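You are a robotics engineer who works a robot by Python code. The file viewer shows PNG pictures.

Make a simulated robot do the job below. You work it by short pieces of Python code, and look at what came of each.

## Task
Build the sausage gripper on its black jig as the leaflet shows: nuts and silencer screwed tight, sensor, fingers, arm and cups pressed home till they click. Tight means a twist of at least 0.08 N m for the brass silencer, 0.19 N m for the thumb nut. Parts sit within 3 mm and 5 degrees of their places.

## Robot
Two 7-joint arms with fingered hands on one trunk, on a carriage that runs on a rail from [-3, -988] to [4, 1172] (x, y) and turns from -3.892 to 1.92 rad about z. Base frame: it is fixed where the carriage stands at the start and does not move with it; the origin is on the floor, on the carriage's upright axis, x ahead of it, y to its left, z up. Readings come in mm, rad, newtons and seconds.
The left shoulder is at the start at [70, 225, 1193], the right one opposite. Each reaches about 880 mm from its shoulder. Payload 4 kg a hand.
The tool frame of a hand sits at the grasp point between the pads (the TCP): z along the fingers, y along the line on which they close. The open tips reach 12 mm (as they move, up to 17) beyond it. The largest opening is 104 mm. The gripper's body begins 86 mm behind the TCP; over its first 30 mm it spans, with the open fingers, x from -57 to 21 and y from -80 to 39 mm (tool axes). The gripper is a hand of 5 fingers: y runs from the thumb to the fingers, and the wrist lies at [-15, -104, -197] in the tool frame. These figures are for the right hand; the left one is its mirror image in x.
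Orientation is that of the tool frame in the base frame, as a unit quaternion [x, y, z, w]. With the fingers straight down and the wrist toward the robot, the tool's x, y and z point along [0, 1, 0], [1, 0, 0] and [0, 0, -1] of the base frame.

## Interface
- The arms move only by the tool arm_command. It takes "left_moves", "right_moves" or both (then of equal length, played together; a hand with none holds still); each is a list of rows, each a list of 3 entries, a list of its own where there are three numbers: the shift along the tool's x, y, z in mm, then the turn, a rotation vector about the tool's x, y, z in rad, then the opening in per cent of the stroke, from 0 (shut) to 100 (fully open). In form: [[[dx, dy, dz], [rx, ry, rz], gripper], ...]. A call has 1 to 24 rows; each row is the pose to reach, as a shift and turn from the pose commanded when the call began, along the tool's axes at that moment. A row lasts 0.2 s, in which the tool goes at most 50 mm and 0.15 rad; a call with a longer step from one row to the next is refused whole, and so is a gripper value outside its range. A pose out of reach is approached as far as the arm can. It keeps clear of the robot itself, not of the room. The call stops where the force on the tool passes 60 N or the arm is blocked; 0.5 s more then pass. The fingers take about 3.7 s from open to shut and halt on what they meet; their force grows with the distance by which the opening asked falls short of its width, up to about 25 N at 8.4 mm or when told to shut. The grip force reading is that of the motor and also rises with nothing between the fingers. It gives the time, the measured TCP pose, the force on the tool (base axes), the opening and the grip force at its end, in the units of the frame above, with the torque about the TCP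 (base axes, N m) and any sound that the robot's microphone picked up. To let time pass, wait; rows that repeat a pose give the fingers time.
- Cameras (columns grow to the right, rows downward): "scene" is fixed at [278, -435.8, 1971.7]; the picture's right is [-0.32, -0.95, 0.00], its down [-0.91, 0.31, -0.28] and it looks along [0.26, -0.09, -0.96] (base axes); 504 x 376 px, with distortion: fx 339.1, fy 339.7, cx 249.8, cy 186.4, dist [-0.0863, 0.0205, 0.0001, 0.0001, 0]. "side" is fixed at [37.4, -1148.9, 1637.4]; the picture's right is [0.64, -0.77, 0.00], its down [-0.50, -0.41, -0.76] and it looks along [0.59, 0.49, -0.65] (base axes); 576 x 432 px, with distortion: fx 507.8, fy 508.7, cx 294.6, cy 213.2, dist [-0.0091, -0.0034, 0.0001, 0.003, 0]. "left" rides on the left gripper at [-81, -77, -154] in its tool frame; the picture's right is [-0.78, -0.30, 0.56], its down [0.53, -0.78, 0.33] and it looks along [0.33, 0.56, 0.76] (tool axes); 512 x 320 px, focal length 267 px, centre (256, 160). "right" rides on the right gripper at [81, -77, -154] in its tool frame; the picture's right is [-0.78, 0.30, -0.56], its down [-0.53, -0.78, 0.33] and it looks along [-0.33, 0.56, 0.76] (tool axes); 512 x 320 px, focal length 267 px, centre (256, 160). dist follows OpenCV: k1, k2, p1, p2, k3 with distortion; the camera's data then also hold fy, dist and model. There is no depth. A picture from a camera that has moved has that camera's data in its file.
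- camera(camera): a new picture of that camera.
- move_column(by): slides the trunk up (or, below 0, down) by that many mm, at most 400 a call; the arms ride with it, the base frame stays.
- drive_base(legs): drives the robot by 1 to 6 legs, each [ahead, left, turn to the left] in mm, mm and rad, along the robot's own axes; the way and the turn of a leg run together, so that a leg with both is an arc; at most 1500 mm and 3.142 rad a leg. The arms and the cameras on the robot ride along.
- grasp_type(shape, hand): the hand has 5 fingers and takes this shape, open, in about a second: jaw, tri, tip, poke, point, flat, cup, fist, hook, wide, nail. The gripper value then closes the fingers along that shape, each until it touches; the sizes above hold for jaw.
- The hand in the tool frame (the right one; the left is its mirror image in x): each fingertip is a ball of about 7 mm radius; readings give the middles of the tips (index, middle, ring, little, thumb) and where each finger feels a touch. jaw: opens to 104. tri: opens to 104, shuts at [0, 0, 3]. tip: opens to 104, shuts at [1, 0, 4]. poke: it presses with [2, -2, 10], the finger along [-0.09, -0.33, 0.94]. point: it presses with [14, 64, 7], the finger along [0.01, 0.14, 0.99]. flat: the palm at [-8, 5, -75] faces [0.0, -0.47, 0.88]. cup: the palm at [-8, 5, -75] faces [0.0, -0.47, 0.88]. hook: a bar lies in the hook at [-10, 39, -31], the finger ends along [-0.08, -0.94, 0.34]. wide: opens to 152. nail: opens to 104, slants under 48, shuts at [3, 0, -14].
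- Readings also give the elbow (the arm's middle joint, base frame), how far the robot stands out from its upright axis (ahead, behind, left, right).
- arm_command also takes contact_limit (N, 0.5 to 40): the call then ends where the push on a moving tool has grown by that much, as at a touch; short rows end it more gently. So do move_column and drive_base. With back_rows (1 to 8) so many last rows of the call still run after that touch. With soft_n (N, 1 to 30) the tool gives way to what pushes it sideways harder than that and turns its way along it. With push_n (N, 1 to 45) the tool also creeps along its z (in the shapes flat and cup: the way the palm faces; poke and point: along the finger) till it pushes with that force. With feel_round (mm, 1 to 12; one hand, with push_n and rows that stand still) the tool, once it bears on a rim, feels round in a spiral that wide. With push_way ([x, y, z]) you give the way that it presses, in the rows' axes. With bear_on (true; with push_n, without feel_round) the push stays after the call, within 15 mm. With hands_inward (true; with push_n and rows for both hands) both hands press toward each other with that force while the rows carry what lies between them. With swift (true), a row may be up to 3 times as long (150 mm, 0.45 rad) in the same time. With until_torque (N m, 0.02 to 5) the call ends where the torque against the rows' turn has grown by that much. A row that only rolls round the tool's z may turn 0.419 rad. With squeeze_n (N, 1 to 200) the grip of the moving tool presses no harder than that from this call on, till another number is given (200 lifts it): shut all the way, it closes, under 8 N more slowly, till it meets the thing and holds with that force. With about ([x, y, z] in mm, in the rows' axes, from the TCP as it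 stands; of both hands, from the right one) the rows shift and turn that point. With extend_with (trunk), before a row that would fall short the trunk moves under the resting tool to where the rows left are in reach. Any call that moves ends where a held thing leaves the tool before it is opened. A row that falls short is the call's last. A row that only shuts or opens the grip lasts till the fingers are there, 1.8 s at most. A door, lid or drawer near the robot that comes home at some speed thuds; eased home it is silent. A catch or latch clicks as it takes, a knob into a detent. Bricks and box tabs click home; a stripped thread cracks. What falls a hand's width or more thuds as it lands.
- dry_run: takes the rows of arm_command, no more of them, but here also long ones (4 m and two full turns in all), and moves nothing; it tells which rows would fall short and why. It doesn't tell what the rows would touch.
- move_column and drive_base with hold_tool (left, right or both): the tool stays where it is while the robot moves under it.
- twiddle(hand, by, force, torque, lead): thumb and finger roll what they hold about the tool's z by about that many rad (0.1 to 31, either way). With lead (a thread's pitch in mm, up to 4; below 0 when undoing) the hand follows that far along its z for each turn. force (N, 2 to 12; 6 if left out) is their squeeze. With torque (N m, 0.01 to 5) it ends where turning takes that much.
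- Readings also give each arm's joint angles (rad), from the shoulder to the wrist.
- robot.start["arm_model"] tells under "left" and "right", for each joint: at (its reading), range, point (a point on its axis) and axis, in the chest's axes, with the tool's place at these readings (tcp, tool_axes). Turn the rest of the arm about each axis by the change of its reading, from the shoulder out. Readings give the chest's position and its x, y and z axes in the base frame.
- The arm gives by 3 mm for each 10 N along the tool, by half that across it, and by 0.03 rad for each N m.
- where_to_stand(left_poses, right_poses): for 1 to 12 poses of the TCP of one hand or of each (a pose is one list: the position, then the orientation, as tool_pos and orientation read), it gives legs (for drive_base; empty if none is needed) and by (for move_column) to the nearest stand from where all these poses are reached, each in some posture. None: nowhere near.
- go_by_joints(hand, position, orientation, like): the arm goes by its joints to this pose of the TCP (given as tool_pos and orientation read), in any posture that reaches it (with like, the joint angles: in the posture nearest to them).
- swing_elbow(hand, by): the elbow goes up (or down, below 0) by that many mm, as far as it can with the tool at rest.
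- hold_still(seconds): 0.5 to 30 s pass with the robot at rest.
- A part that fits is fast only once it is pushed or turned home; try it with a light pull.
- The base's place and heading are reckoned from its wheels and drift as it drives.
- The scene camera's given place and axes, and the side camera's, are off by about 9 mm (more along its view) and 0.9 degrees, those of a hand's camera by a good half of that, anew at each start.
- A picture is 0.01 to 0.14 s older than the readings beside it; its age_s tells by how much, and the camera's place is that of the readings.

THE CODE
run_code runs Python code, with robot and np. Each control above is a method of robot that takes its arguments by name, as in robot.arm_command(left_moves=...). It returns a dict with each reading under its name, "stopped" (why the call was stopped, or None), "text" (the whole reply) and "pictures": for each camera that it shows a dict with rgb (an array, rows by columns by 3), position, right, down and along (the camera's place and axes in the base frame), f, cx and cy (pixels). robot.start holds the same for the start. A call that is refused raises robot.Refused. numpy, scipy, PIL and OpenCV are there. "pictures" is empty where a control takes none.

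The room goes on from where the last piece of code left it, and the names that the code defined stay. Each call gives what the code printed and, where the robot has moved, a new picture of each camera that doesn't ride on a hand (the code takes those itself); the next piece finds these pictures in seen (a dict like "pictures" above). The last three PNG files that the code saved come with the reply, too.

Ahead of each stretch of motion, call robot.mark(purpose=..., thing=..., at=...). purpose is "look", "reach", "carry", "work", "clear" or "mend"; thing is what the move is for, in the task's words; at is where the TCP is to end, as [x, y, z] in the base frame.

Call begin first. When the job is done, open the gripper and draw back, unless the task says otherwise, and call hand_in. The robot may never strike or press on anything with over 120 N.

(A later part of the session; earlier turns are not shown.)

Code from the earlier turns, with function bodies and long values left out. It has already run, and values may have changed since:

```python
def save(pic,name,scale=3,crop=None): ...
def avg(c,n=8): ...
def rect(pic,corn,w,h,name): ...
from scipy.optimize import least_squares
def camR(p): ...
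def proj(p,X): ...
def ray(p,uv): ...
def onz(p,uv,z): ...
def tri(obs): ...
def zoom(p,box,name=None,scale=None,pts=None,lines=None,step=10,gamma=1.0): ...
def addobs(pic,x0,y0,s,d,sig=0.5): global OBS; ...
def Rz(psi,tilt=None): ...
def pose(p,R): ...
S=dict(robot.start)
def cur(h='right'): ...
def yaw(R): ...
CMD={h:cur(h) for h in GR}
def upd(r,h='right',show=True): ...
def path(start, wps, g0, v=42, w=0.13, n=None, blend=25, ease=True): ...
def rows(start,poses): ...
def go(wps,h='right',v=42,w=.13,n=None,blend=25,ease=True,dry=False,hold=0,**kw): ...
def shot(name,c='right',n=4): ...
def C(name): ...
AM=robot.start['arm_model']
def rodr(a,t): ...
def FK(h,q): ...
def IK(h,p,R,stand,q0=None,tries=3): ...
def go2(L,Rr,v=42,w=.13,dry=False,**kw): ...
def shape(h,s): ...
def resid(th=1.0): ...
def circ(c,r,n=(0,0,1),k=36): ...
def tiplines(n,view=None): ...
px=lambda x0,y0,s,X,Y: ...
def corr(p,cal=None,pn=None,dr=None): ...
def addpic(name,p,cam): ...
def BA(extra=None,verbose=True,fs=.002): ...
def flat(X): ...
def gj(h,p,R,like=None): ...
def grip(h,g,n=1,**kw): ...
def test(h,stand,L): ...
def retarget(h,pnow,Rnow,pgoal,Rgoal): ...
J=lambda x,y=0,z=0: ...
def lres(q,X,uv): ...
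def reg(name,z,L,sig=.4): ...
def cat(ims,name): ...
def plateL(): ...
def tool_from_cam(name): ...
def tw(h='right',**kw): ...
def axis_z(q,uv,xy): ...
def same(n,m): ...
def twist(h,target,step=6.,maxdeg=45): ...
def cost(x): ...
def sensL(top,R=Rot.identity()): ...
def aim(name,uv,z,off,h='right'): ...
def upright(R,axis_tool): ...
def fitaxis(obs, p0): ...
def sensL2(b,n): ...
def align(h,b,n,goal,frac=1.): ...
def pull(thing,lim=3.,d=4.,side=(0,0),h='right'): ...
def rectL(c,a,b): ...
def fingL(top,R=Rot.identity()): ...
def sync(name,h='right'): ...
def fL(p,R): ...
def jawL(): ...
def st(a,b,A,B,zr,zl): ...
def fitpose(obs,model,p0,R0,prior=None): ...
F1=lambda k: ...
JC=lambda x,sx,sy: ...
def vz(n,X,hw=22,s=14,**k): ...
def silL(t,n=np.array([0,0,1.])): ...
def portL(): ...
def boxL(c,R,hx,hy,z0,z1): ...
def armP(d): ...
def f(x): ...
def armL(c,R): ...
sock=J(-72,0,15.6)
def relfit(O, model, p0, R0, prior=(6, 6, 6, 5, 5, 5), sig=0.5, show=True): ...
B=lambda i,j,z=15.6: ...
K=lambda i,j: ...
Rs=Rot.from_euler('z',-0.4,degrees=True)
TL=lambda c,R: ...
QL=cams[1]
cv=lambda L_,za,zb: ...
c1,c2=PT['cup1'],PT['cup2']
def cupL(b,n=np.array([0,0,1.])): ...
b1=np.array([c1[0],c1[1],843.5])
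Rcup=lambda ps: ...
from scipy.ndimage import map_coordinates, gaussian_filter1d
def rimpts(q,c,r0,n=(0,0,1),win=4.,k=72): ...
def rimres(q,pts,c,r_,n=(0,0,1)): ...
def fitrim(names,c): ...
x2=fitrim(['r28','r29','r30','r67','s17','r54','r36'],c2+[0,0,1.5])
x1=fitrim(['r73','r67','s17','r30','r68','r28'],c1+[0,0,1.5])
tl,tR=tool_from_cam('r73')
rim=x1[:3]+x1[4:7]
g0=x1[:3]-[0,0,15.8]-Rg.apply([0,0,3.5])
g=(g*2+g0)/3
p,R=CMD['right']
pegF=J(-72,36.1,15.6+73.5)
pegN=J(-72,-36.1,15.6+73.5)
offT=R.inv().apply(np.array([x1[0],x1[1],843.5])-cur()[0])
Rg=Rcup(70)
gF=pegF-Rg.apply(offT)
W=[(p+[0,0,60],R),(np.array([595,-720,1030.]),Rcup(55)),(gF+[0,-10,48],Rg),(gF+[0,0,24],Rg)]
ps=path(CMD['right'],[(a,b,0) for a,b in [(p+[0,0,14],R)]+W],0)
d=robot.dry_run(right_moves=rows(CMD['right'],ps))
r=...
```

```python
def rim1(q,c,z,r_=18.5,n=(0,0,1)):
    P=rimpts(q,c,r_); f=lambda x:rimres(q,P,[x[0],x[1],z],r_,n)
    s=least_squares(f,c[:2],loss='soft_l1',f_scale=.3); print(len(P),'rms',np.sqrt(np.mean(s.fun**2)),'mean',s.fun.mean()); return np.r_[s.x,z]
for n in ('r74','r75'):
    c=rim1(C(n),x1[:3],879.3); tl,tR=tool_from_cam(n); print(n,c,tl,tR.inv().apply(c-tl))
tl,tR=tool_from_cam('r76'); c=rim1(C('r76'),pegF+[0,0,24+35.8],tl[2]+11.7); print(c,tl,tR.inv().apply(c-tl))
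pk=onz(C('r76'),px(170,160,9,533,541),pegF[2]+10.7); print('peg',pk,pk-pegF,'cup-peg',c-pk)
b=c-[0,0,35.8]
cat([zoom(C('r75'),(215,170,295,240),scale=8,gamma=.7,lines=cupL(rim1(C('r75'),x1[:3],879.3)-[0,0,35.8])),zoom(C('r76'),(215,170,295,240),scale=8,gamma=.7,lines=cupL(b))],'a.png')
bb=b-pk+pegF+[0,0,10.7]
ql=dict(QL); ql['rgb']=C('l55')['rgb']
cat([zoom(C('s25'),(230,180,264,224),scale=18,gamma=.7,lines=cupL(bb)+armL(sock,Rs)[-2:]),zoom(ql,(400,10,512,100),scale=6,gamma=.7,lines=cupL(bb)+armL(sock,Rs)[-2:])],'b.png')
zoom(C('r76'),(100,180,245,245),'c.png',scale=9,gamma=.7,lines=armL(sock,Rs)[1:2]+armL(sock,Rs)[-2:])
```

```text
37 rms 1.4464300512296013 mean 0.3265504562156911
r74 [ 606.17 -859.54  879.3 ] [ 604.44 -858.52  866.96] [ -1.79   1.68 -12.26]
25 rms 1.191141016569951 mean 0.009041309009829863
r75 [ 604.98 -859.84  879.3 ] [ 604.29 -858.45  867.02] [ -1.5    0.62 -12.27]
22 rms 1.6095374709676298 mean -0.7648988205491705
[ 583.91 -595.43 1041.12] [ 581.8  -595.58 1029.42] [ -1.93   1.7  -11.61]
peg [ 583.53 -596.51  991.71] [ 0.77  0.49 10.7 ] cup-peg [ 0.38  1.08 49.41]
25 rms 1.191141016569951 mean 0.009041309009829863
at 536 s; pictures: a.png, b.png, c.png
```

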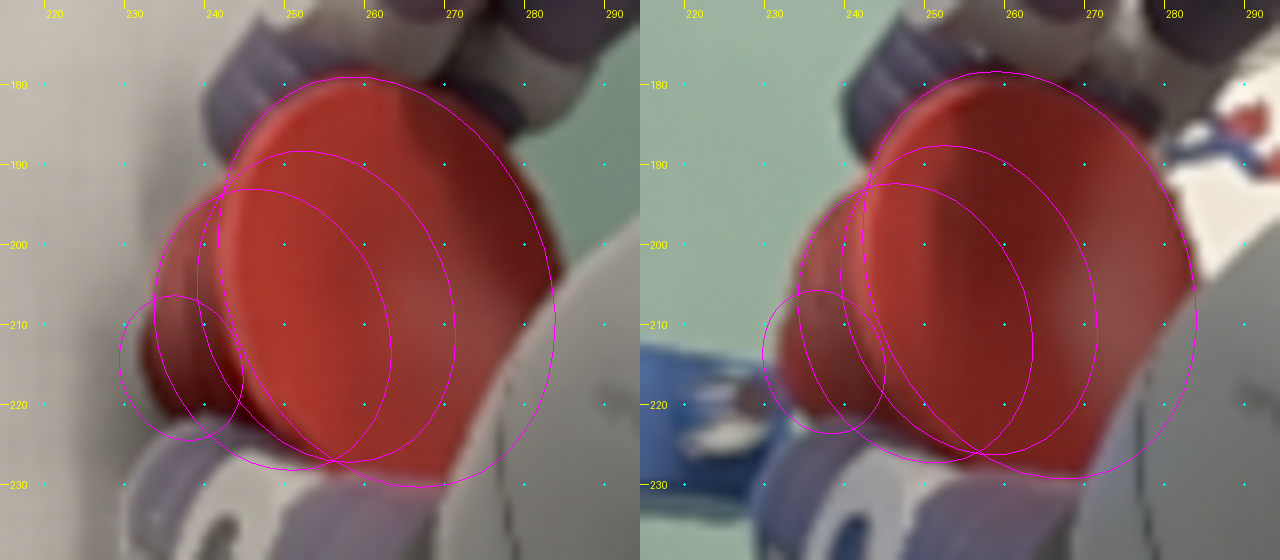

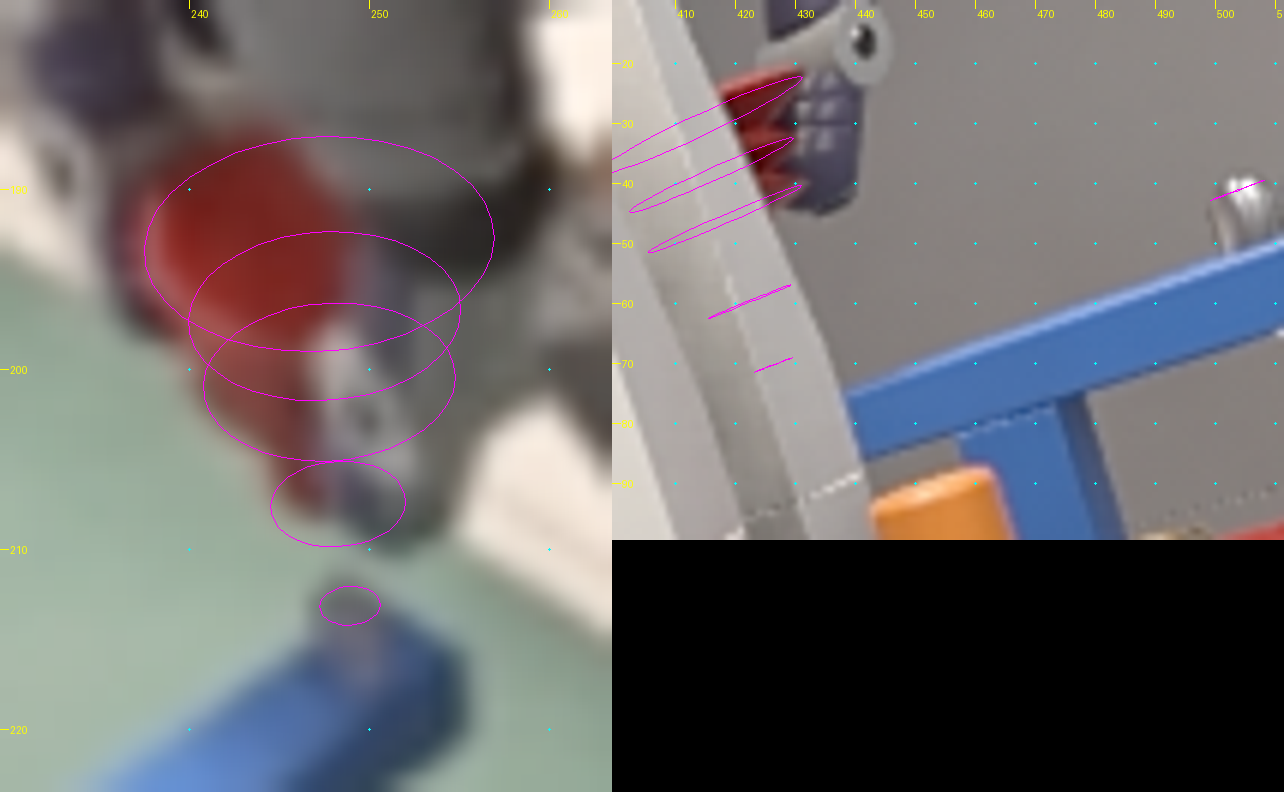

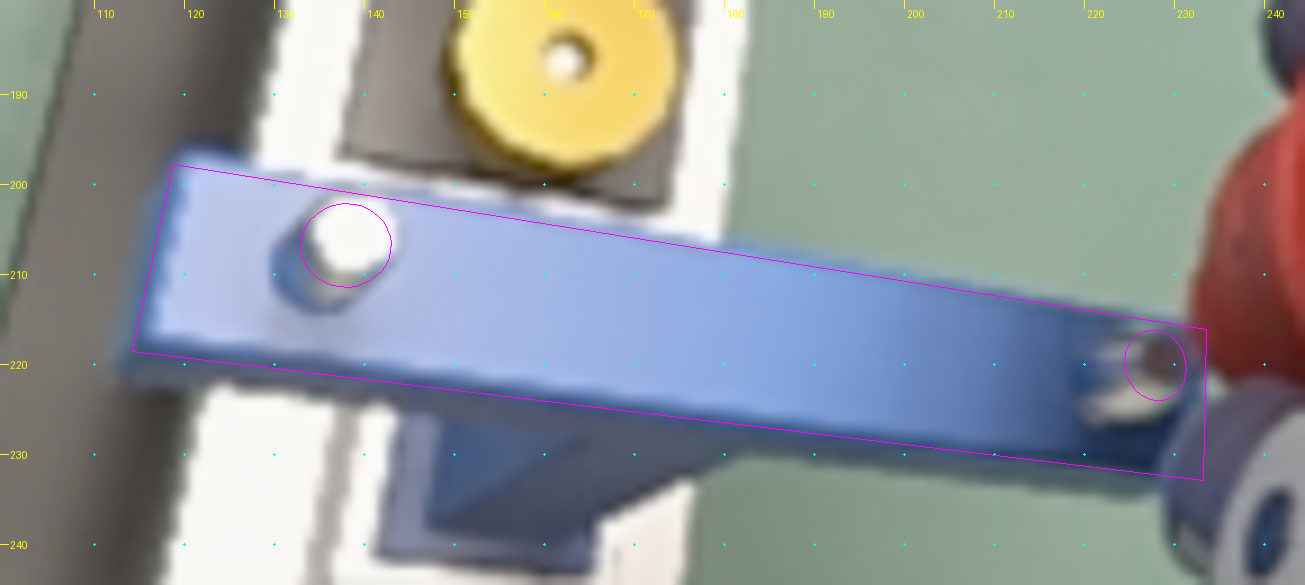

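```python
CP=[(3.3,7.0),(17,13.5),(26,14.5),(35.8,18.5)]
p,R=CMD['right']
r=go([(p+[0,-0.6,-14.5],R)],n=4)
shot('r77'); shot('l56','left'); same('l56','l34'); shot('s26','side')
tl,tR=tool_from_cam('r77'); c=tl+tR.apply([-1.5,0.9,-12.2]); b=c-[0,0,35.8]; print(b-pegF)
zoom(C('r77'),(110,170,295,245),'a.png',scale=7,gamma=.7,lines=cupL(b)+armL(sock,Rs)[1:2]+armL(sock,Rs)[-2:])
bb=np.r_[pegF[:2],b[2]]
ql=dict(QL); ql['rgb']=C('l56')['rgb']
cat([zoom(C('s26'),(230,185,264,229),scale=18,gamma=.7,lines=cupL(bb)+armL(sock,Rs)[-2:]),zoom(ql,(410,20,512,100),scale=7,gamma=.7,lines=cupL(bb)+armL(sock,Rs)[-2:])],'b.png')
```

```text
t=537.4 pos=[ 582.4 -596.2 1014.7] yaw=70.05 z=(0.0220,0.0672) F=[-0.8, -0.2, -0.6] M=[0.04, 0.02, -0.02] open=22.8 grip=6.9 stopped=None
    {'right_touch': [[4.9, 12.9, 3.3], [-6.8, 15.0, 2.6], None, None, [0.9, -15.7, 3.1]], "right joints allow a turn about the tool's z of": [3.491, -1.92]}
[ 0.44  1.34 10.69]
at 537 s; pictures: scene, side, a.png, b.png
```

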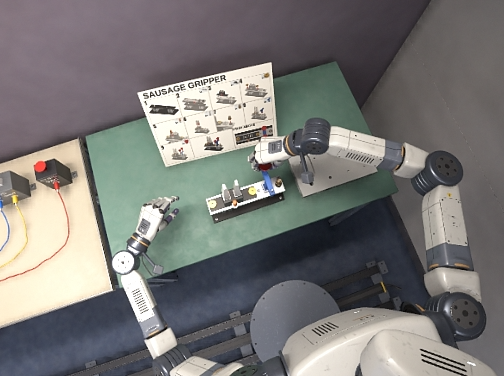

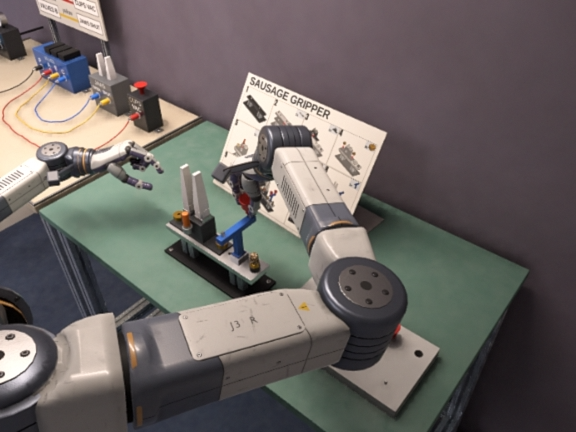

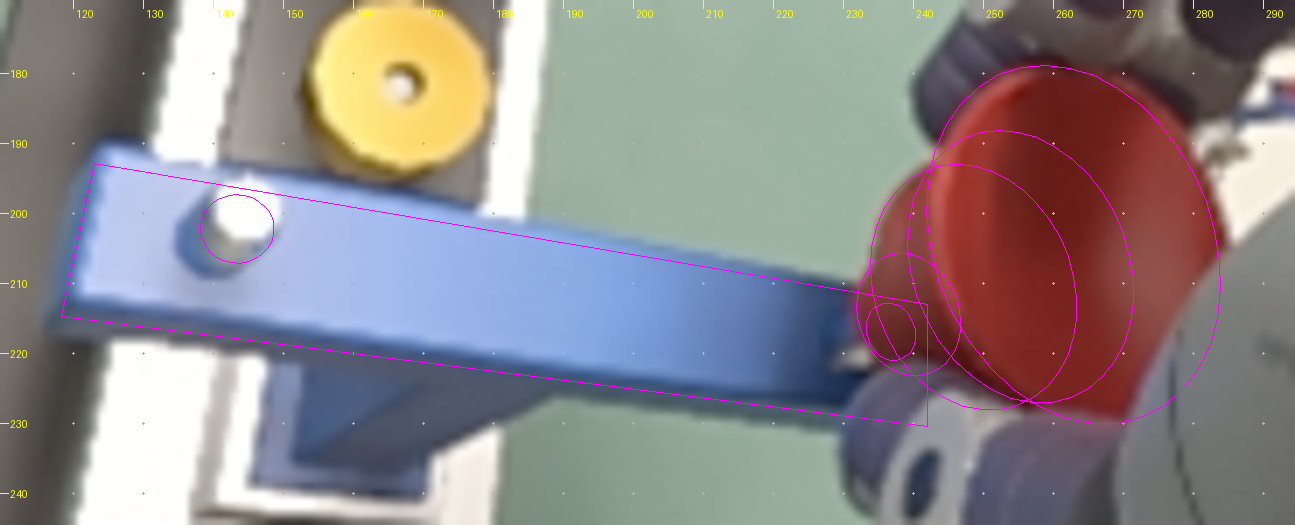

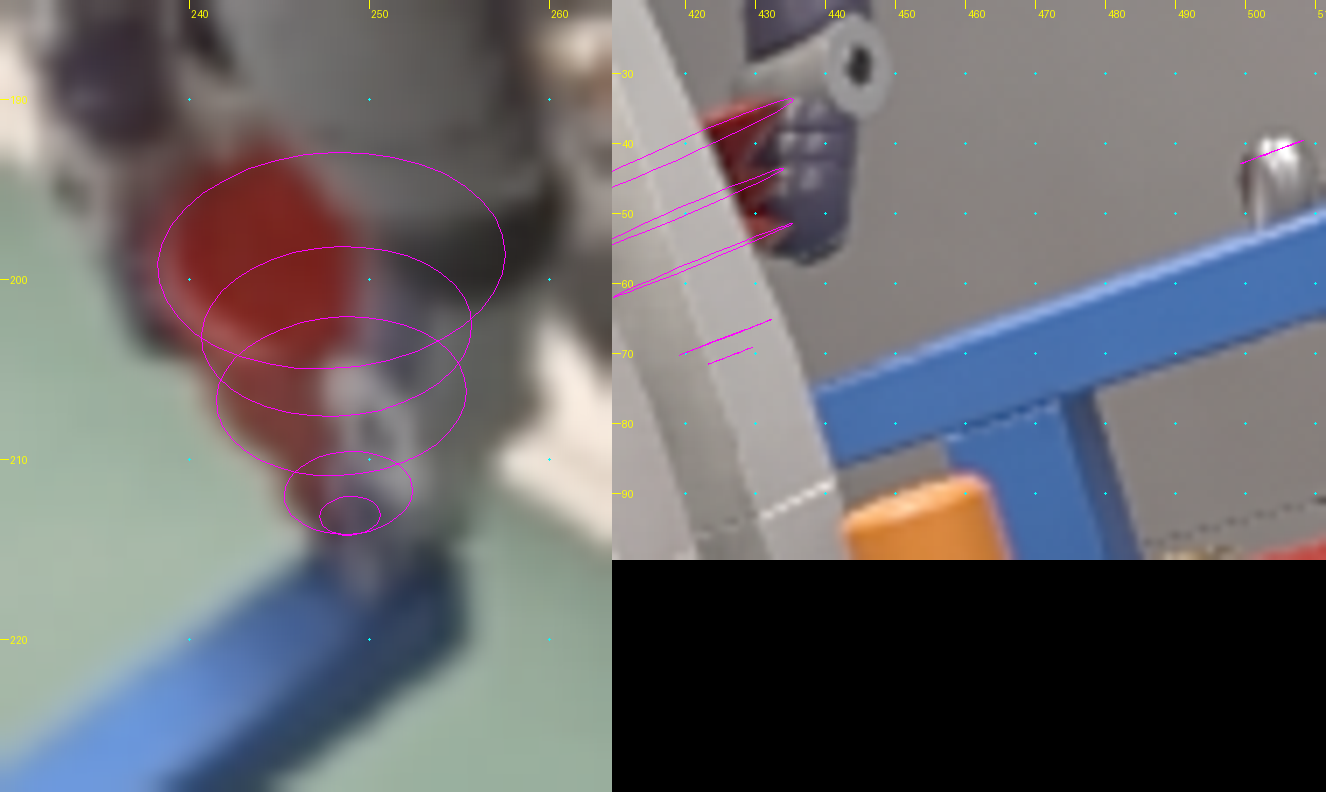

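```python
p,R=CMD['right']
robot.mark(purpose='work',thing='first cup',at=[float(x) for x in p+[0,0,-14]])
r=go([(p+[0,0,-17],R)],v=1.5,ease=False,contact_limit=6)
shot('r78'); shot('l57','left'); same('l57','l34'); shot('s27','side')
tl,tR=tool_from_cam('r78'); c=tl+tR.apply([-1.5,0.9,-12.2]); b=c-[0,0,35.8]; print(b-pegF)
zoom(C('r78'),(110,170,295,245),'a.png',scale=7,gamma=.7,lines=cupL(b)+armL(sock,Rs)[1:2])
bb=pegF-[0,0,3.3]
ql=dict(QL); ql['rgb']=C('l57')['rgb']
cat([zoom(C('s27'),(230,185,264,229),scale=18,gamma=.7,lines=cupL(bb)),zoom(ql,(410,20,512,100),scale=7,gamma=.7,lines=cupL(bb))],'b.png')
```

```text
t=540.6 pos=[ 581.1 -595.7 1001.2] yaw=70.05 z=(0.0220,0.0672) F=[-2.2, -0.1, 0.2] M=[0.0, -0.01, -0.01] open=21.5 grip=10.5 stopped=stopped in row 12 (right hand): the force on the tool changed by as much as was asked; the commanded pose now lies on the row's line, as far along as the tool got
    {'right_touch': [[6.0, 11.3, 2.8], [-7.2, 14.0, 3.2], None, None, [0.0, -14.2, 2.2]], "right joints allow a turn about the tool's z of": [3.316, -2.269], 'heard': 'snap', 'stopped in row 12 (right hand)': "the force on the tool changed by as much as was asked; the commanded pose now lies on the row's line, as far along as the tool got"}
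[-1.84  1.32 -3.51]
at 541 s; pictures: scene, side, a.png, b.png
```

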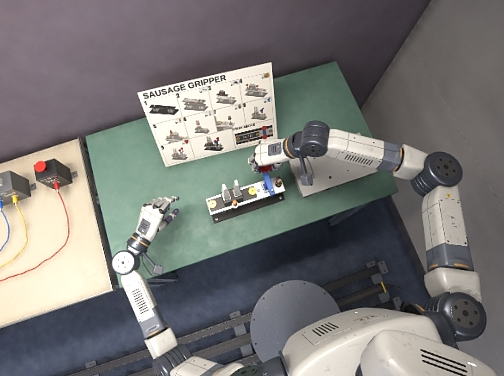

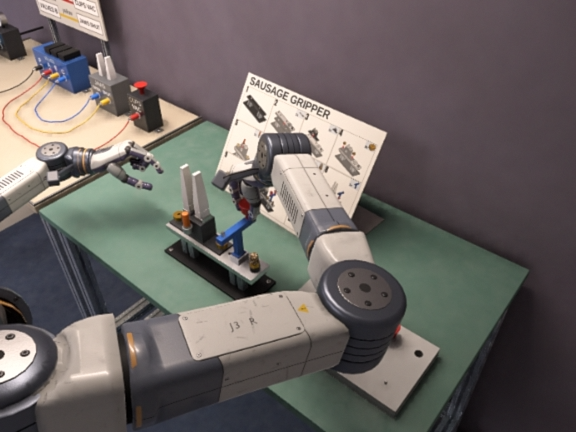

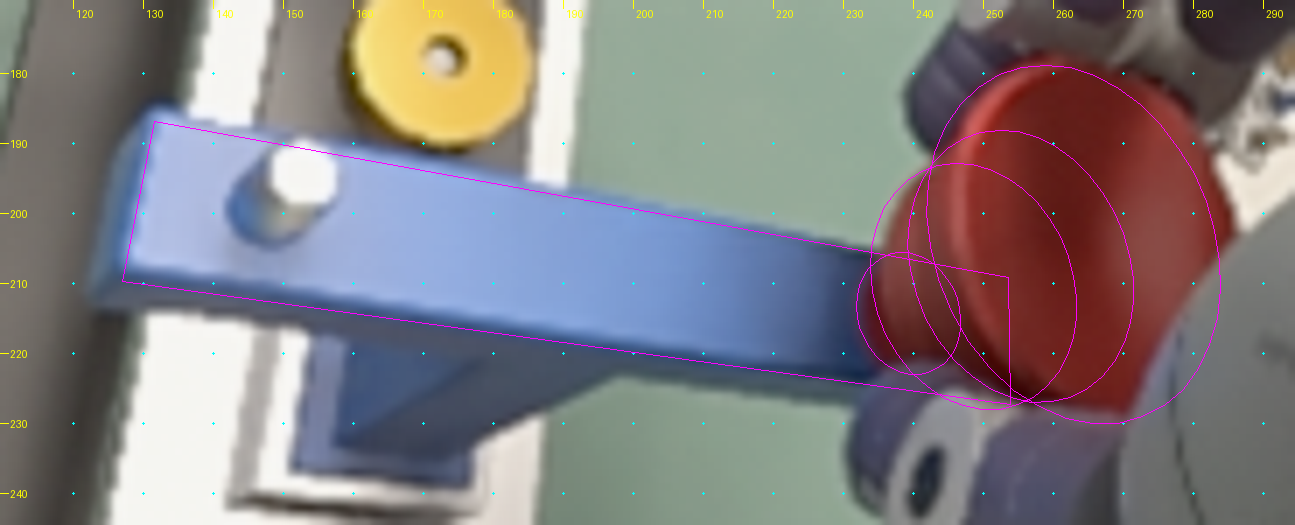

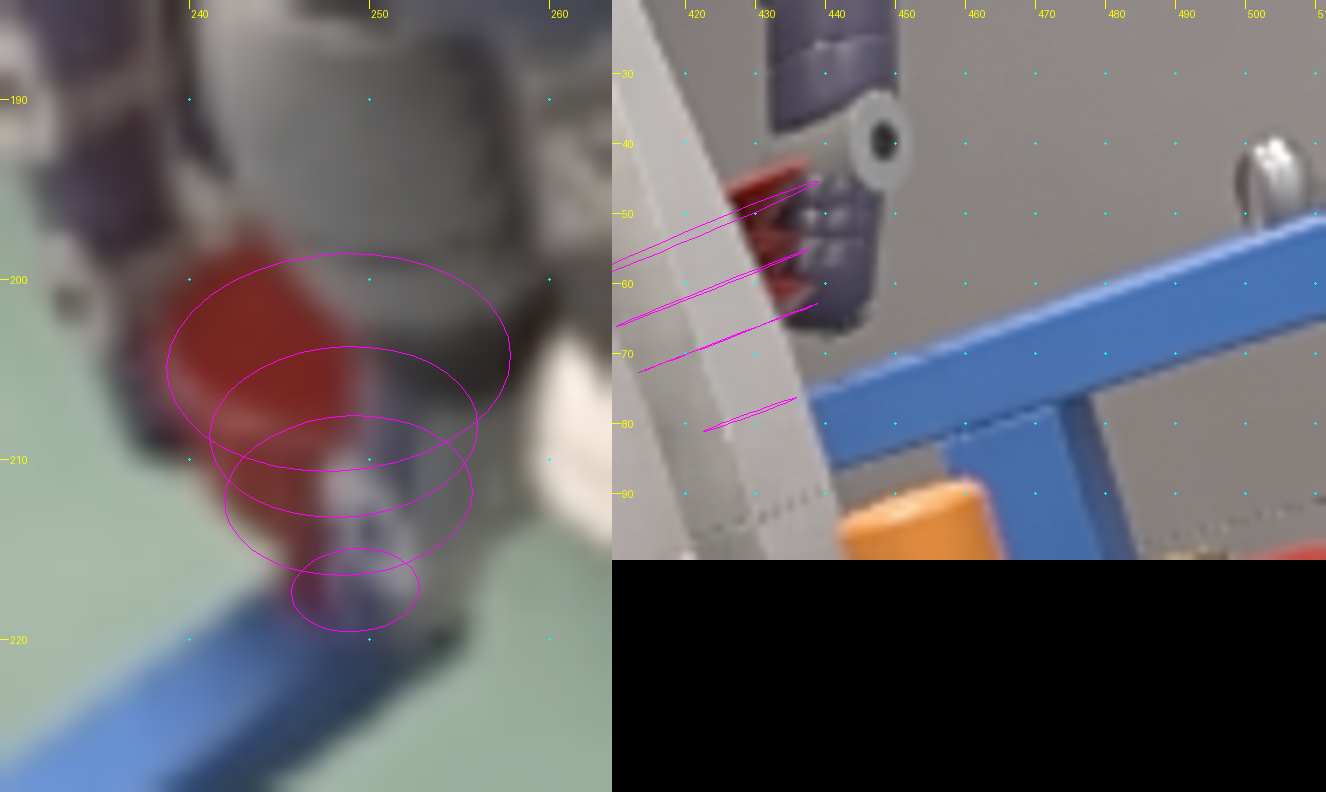

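```python
p,R=CMD['right']
r=go([(p+[-0.4,0,2.0],R)],n=3,ease=False,hold=2)
shot('r79'); shot('l58','left'); same('l58','l34')
cat([zoom(C(n),(415,30,475,100),scale=11,gamma=.7) for n in ('l57','l58')],'b.png')
cat([zoom(C(n),(205,165,295,240),scale=7,gamma=.7) for n in ('r78','r79')],'a.png')
```

```text
t=542.0 pos=[ 581.1 -595.5 1001.7] yaw=70.17 z=(0.0239,0.0669) F=[-0.3, -0.5, -2.8] M=[0.0, -0.01, 0.02] open=21.1 grip=10.3 stopped=None
    {'left_mean force': [0.05, -0.08, -0.02], 'right_mean force': [-0.51, 0.37, -3.46], 'right_touch': [[5.0, 12.8, 2.4], [-6.8, 13.6, 2.7], None, None, [-0.4, -15.1, 2.5]], "right joints allow a turn about the tool's z of": [3.316, -2.269]}
at 542 s; pictures: scene, side, b.png, a.png
```

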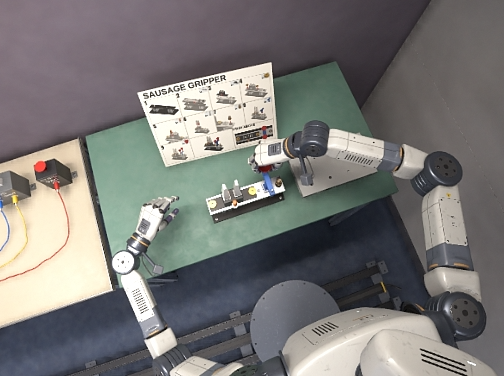

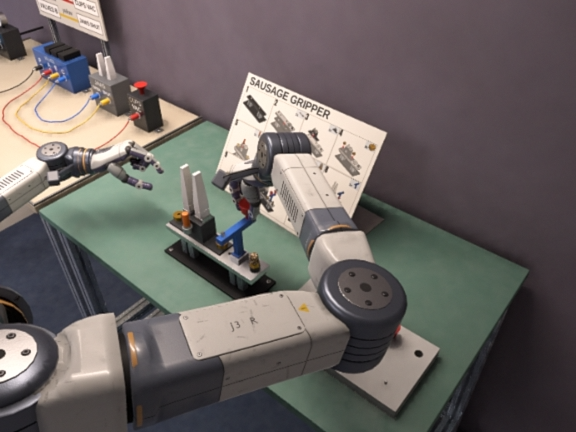

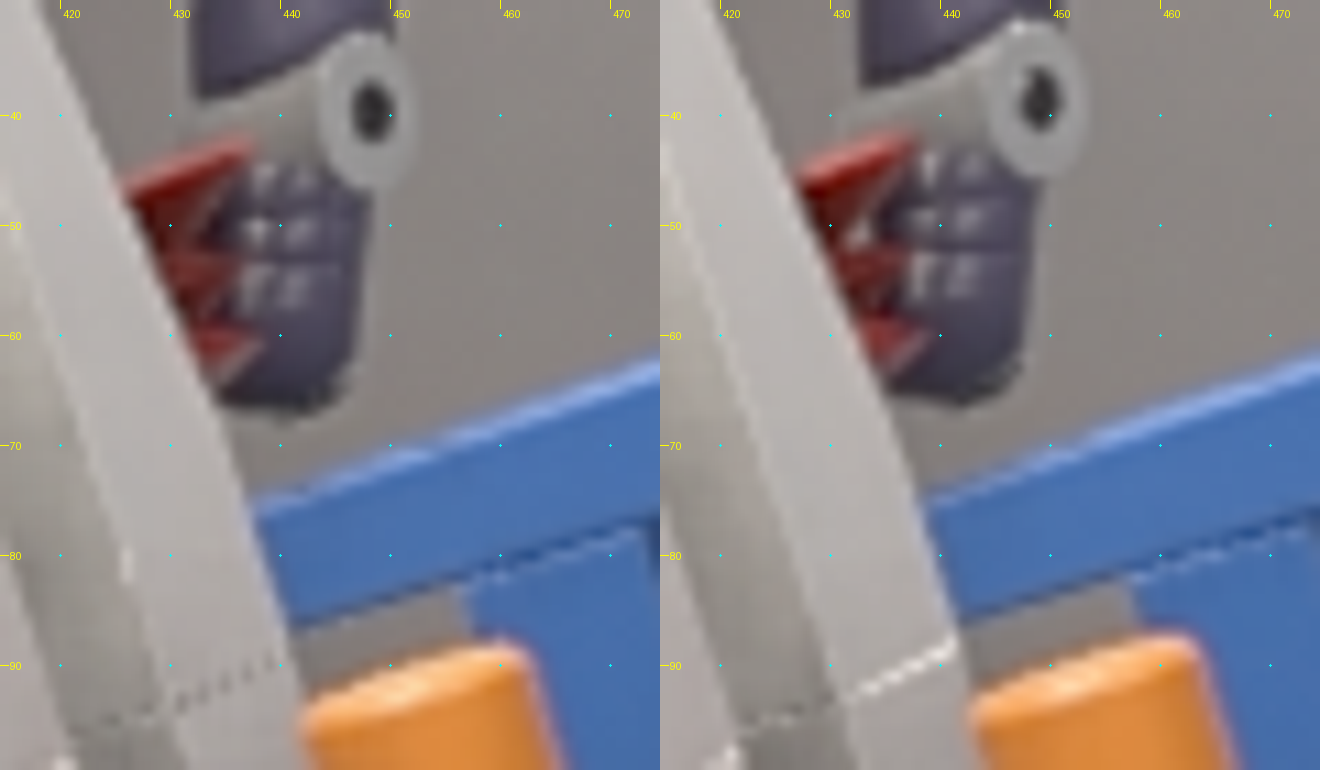

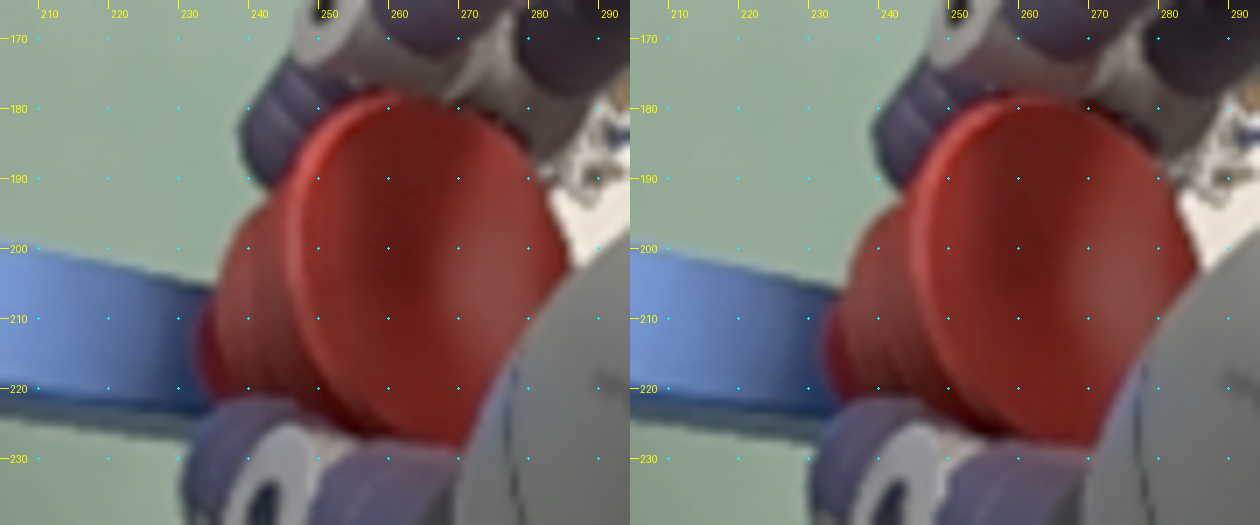

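```python
p,R=CMD['right']
robot.mark(purpose='clear',thing='first cup',at=[float(p[0]),float(p[1]),float(p[2]+45)])
grip('right',52)
b2=np.array([x2[0],x2[1],843.5])
W=[(p+[0,0,48],R),(np.array([592,-690,1040.]),Rcup(70)),(b2+[0,10,100],Rcup(70)),(b2+[0,0,58],Rcup(70))]
ps=path(CMD['right'],[(a,b,52) for a,b in W+[(b2+[0,0,22],Rcup(70))]],52); d=robot.dry_run(right_moves=rows(CMD['right'],ps)); print(d['text'])
if d['text'].startswith('every row'):
    robot.mark(purpose='reach',thing='second cup',at=[float(b2[0]),float(b2[1]),868.])
    r=go(W)
    shot('r80'); shot('l59','left'); same('l59','l34'); shot('s28','side')
    c=rim1(C('r80'),x2[:3],879.3); print(c, tool_from_cam('r80')[0],cur()[0],CMD['right'][0])
    zoom(C('r80'),(170,150,310,270),'a.png',scale=8,gamma=.7,lines=cupL(c-[0,0,35.8]))
    zoom(C('s28'),(205,190,275,275),'c.png',scale=11,gamma=.8,lines=cupL(pegF-[0,0,1])[-1:])
```

```text
t=543.5 pos=[ 581.3 -596.4 1003.7] yaw=70.06 z=(0.0243,0.0688) F=[0.0, 0.1, -0.4] M=[-0.05, 0.03, 0.01] open=54.9 grip=0.1 stopped=None
    {'left_mean force': [-0.23, -0.12, 0.18], 'right_mean force': [-0.37, 0.19, -1.07], "right joints allow a turn about the tool's z of": [3.316, -2.269]}
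[[7.7, 34.4, 4.0], [-8.8, 34.3, 4.4], [-24.6, -6.9, -55.6], [-35.7, -8.3, -63.6], [-0.3, -34.5, 2.8]]
every row is in reach
right fingertips at the last pose, as now bent (base frame): [[611.0, -884.0, 865.0], [627.0, -890.0, 865.0], [626.0, -937.0, 922.0], [636.0, -943.0, 930.0], [595.0, -951.0, 861.0]]
t=546.3 pos=[ 606.3 -918.8  902.8] yaw=70.05 z=(0.0223,0.0692) F=[0.3, 0.5, -0.7] M=[0.03, 0.03, -0.03] open=55.0 grip=0.0 stopped=None
    {"right joints allow a turn about the tool's z of": [4.363, -1.222]}
17 rms 0.26580276976931855 mean -0.06154229701591351
[ 606.98 -917.29  879.3 ] [ 607.09 -916.78  902.51] [ 606.3 -918.8  902.8] [ 605.14 -917.48  901.5 ]
at 546 s; pictures: scene, side, a.png, c.png
```

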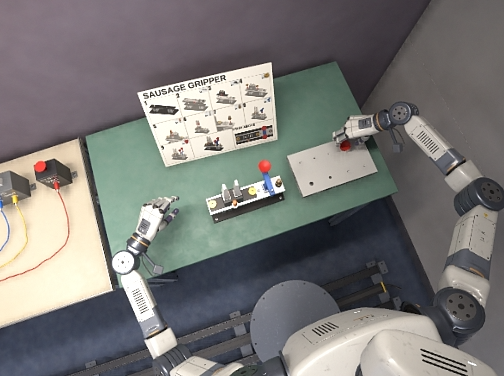

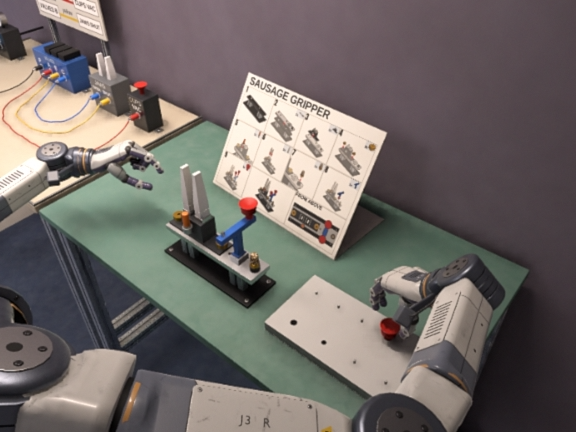

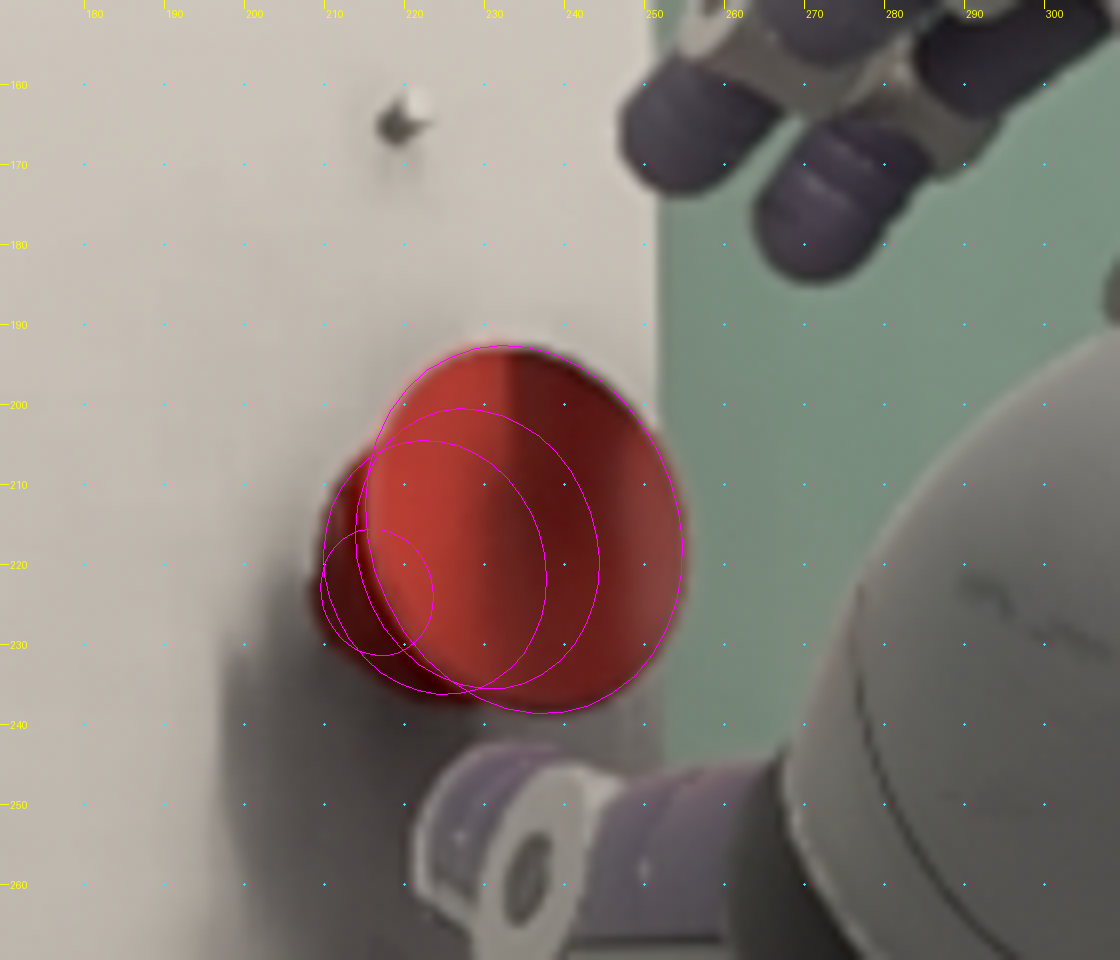

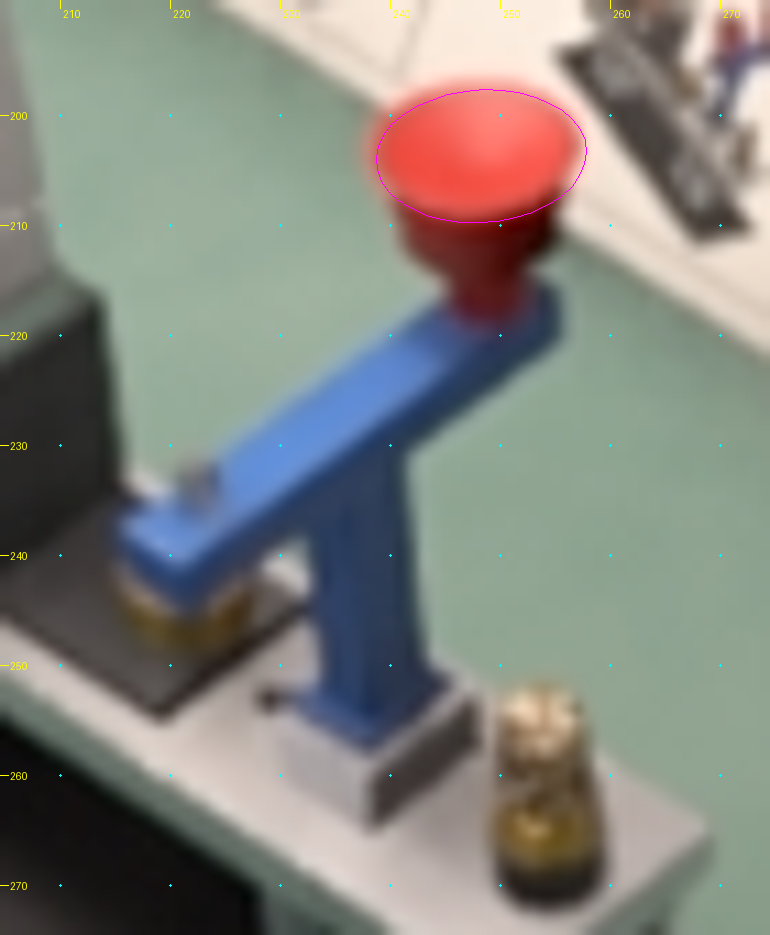

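```python
tl,tR=tool_from_cam('r80'); Rg=Rcup(70)
g=CMD['right'][0]+(c-[0,0,15.0])-(tl+Rg.apply([-0.6,0,3.5])); print(g)
r=go([(g,Rg,48)],v=14,contact_limit=5)
shot('r81')
if not r['stopped']: r=grip('right',0,n=3,squeeze_n=11)
shot('r82')
cat([zoom(C(n),(205,160,300,262),scale=7,gamma=.7) for n in ('r81','r82')],'a.png')
```

```text
[ 604.38 -918.01  866.78]
t=548.1 pos=[ 605.9 -919.5  868.1] yaw=70.05 z=(0.0220,0.0672) F=[-0.1, -0.7, 0.5] M=[0.02, -0.01, 0.01] open=50.8 grip=0.1 stopped=None
    {"right joints allow a turn about the tool's z of": [0.698, -0.873]}
t=550.3 pos=[ 605.9 -919.5  868.4] yaw=70.05 z=(0.0220,0.0672) F=[0.6, 0.0, 0.6] M=[0.02, 0.02, 0.03] open=25.5 grip=11.3 stopped=None
    {'left_mean force': [-0.07, -0.03, -0.14], 'right_mean force': [-0.14, 0.06, 0.05], 'right_touch': [[6.2, 14.1, 2.4], [-7.7, 14.9, 2.0], None, None, [0.0, -13.7, 1.5]], "right joints allow a turn about the tool's z of": [0.698, -0.873]}
[[8.2, 17.9, 3.6], [-9.5, 19.6, 4.0], [-24.5, -7.4, -62.3], [-36.2, -7.3, -68.0], [0.8, -20.6, 2.7]]
at 550 s; pictures: scene, side, a.png
```

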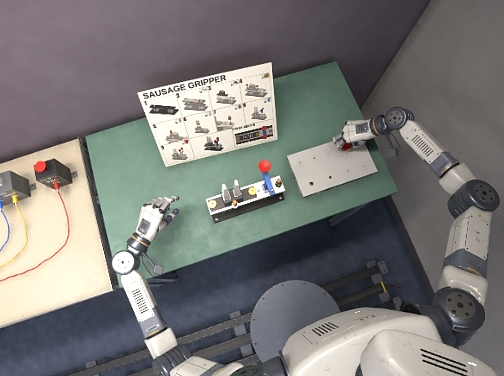

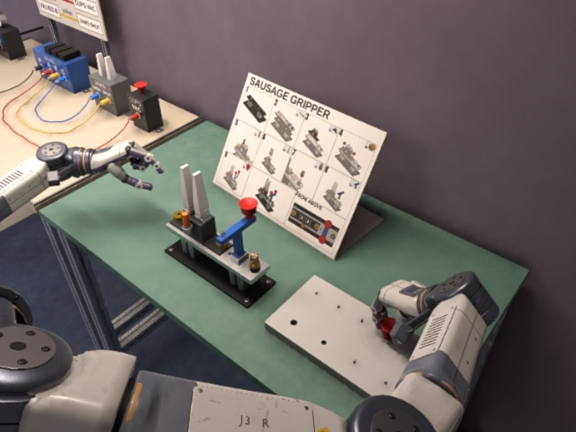

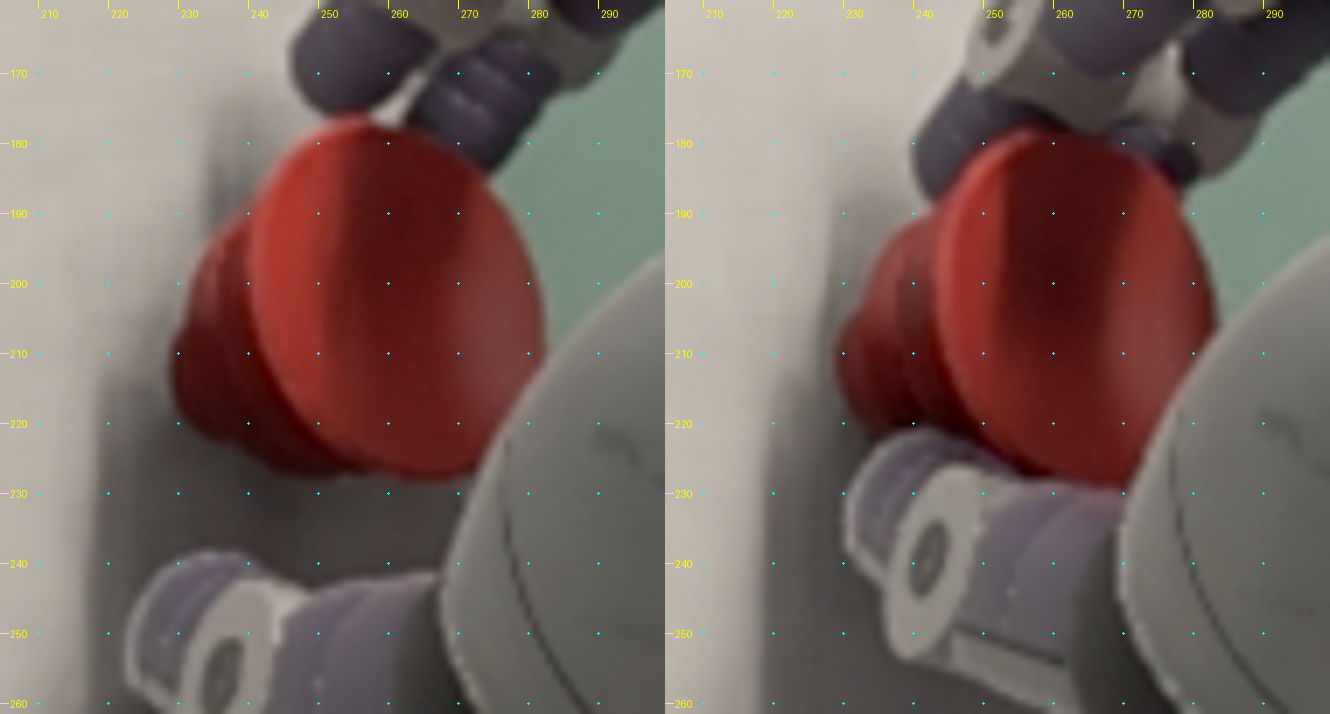

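```python
p,R=CMD['right']; offT=R.inv().apply(b2-cur()[0]); gN=pegN-R.apply(offT); print(offT,gN)
W=[(p+[0,0,55],R),(np.array([535,-730,1025.]),R),(gN+[0,-15,48],R),(gN+[0,0,24],R)]
ps=path(CMD['right'],[(a,b,0) for a,b in [(p+[0,0,14],R)]+W],0); d=robot.dry_run(right_moves=rows(CMD['right'],ps)); print(d['text'])
if d['text'].startswith('every row'):
    robot.mark(purpose='carry',thing='second cup',at=[float(x) for x in gN])
    r=go([(p+[0,0,14],R)],v=5,ease=False,contact_limit=6)
    if not r['stopped']: r=go(W,v=36)
    shot('r83'); shot('l60','left'); same('l60','l34'); shot('s29','side')
    zoom(C('r83'),(190,160,310,262),'a.png',scale=9,gamma=.7,lines=armL(sock,Rs)[1:2]+armL(sock,Rs)[-2:])
    zoom(C('s29'),(200,190,260,250),'c.png',scale=16,gamma=.7)
    zoom(C('l60'),(442,0,512,75),'b.png',scale=12,gamma=.7)
```

```text
[ 1.41 -0.1  24.95] [ 511.32 -598.53 1005.91]
every row is in reach
right fingertips at the last pose, as now bent (base frame): [[510.0, -580.0, 1028.0], [528.0, -584.0, 1028.0], [532.0, -619.0, 1093.0], [542.0, -623.0, 1098.0], [505.0, -618.0, 1026.0]]
t=551.3 pos=[ 604.7 -917.2  881.9] yaw=70.05 z=(0.0220,0.0672) F=[-0.1, -0.3, -0.1] M=[-0.03, 0.01, 0.02] open=25.5 grip=11.1 stopped=None
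    {'right_touch': [[7.2, 13.6, 3.0], [-8.1, 15.0, 1.5], None, None, [-0.3, -13.8, 1.8]], "right joints allow a turn about the tool's z of": [0.698, -1.047]}
t=554.6 pos=[ 510.4 -599.3 1030. ] yaw=70.05 z=(0.0220,0.0672) F=[0.0, 0.0, -0.4] M=[-0.01, 0.01, -0.03] open=24.1 grip=10.9 stopped=None
    {'right_touch': [[5.8, 13.2, 2.4], [-7.0, 14.2, 1.7], None, None, [1.0, -14.9, 2.5]], "right joints allow a turn about the tool's z of": [2.793, -2.967]}
at 555 s; pictures: scene, side, a.png, c.png, b.png
```

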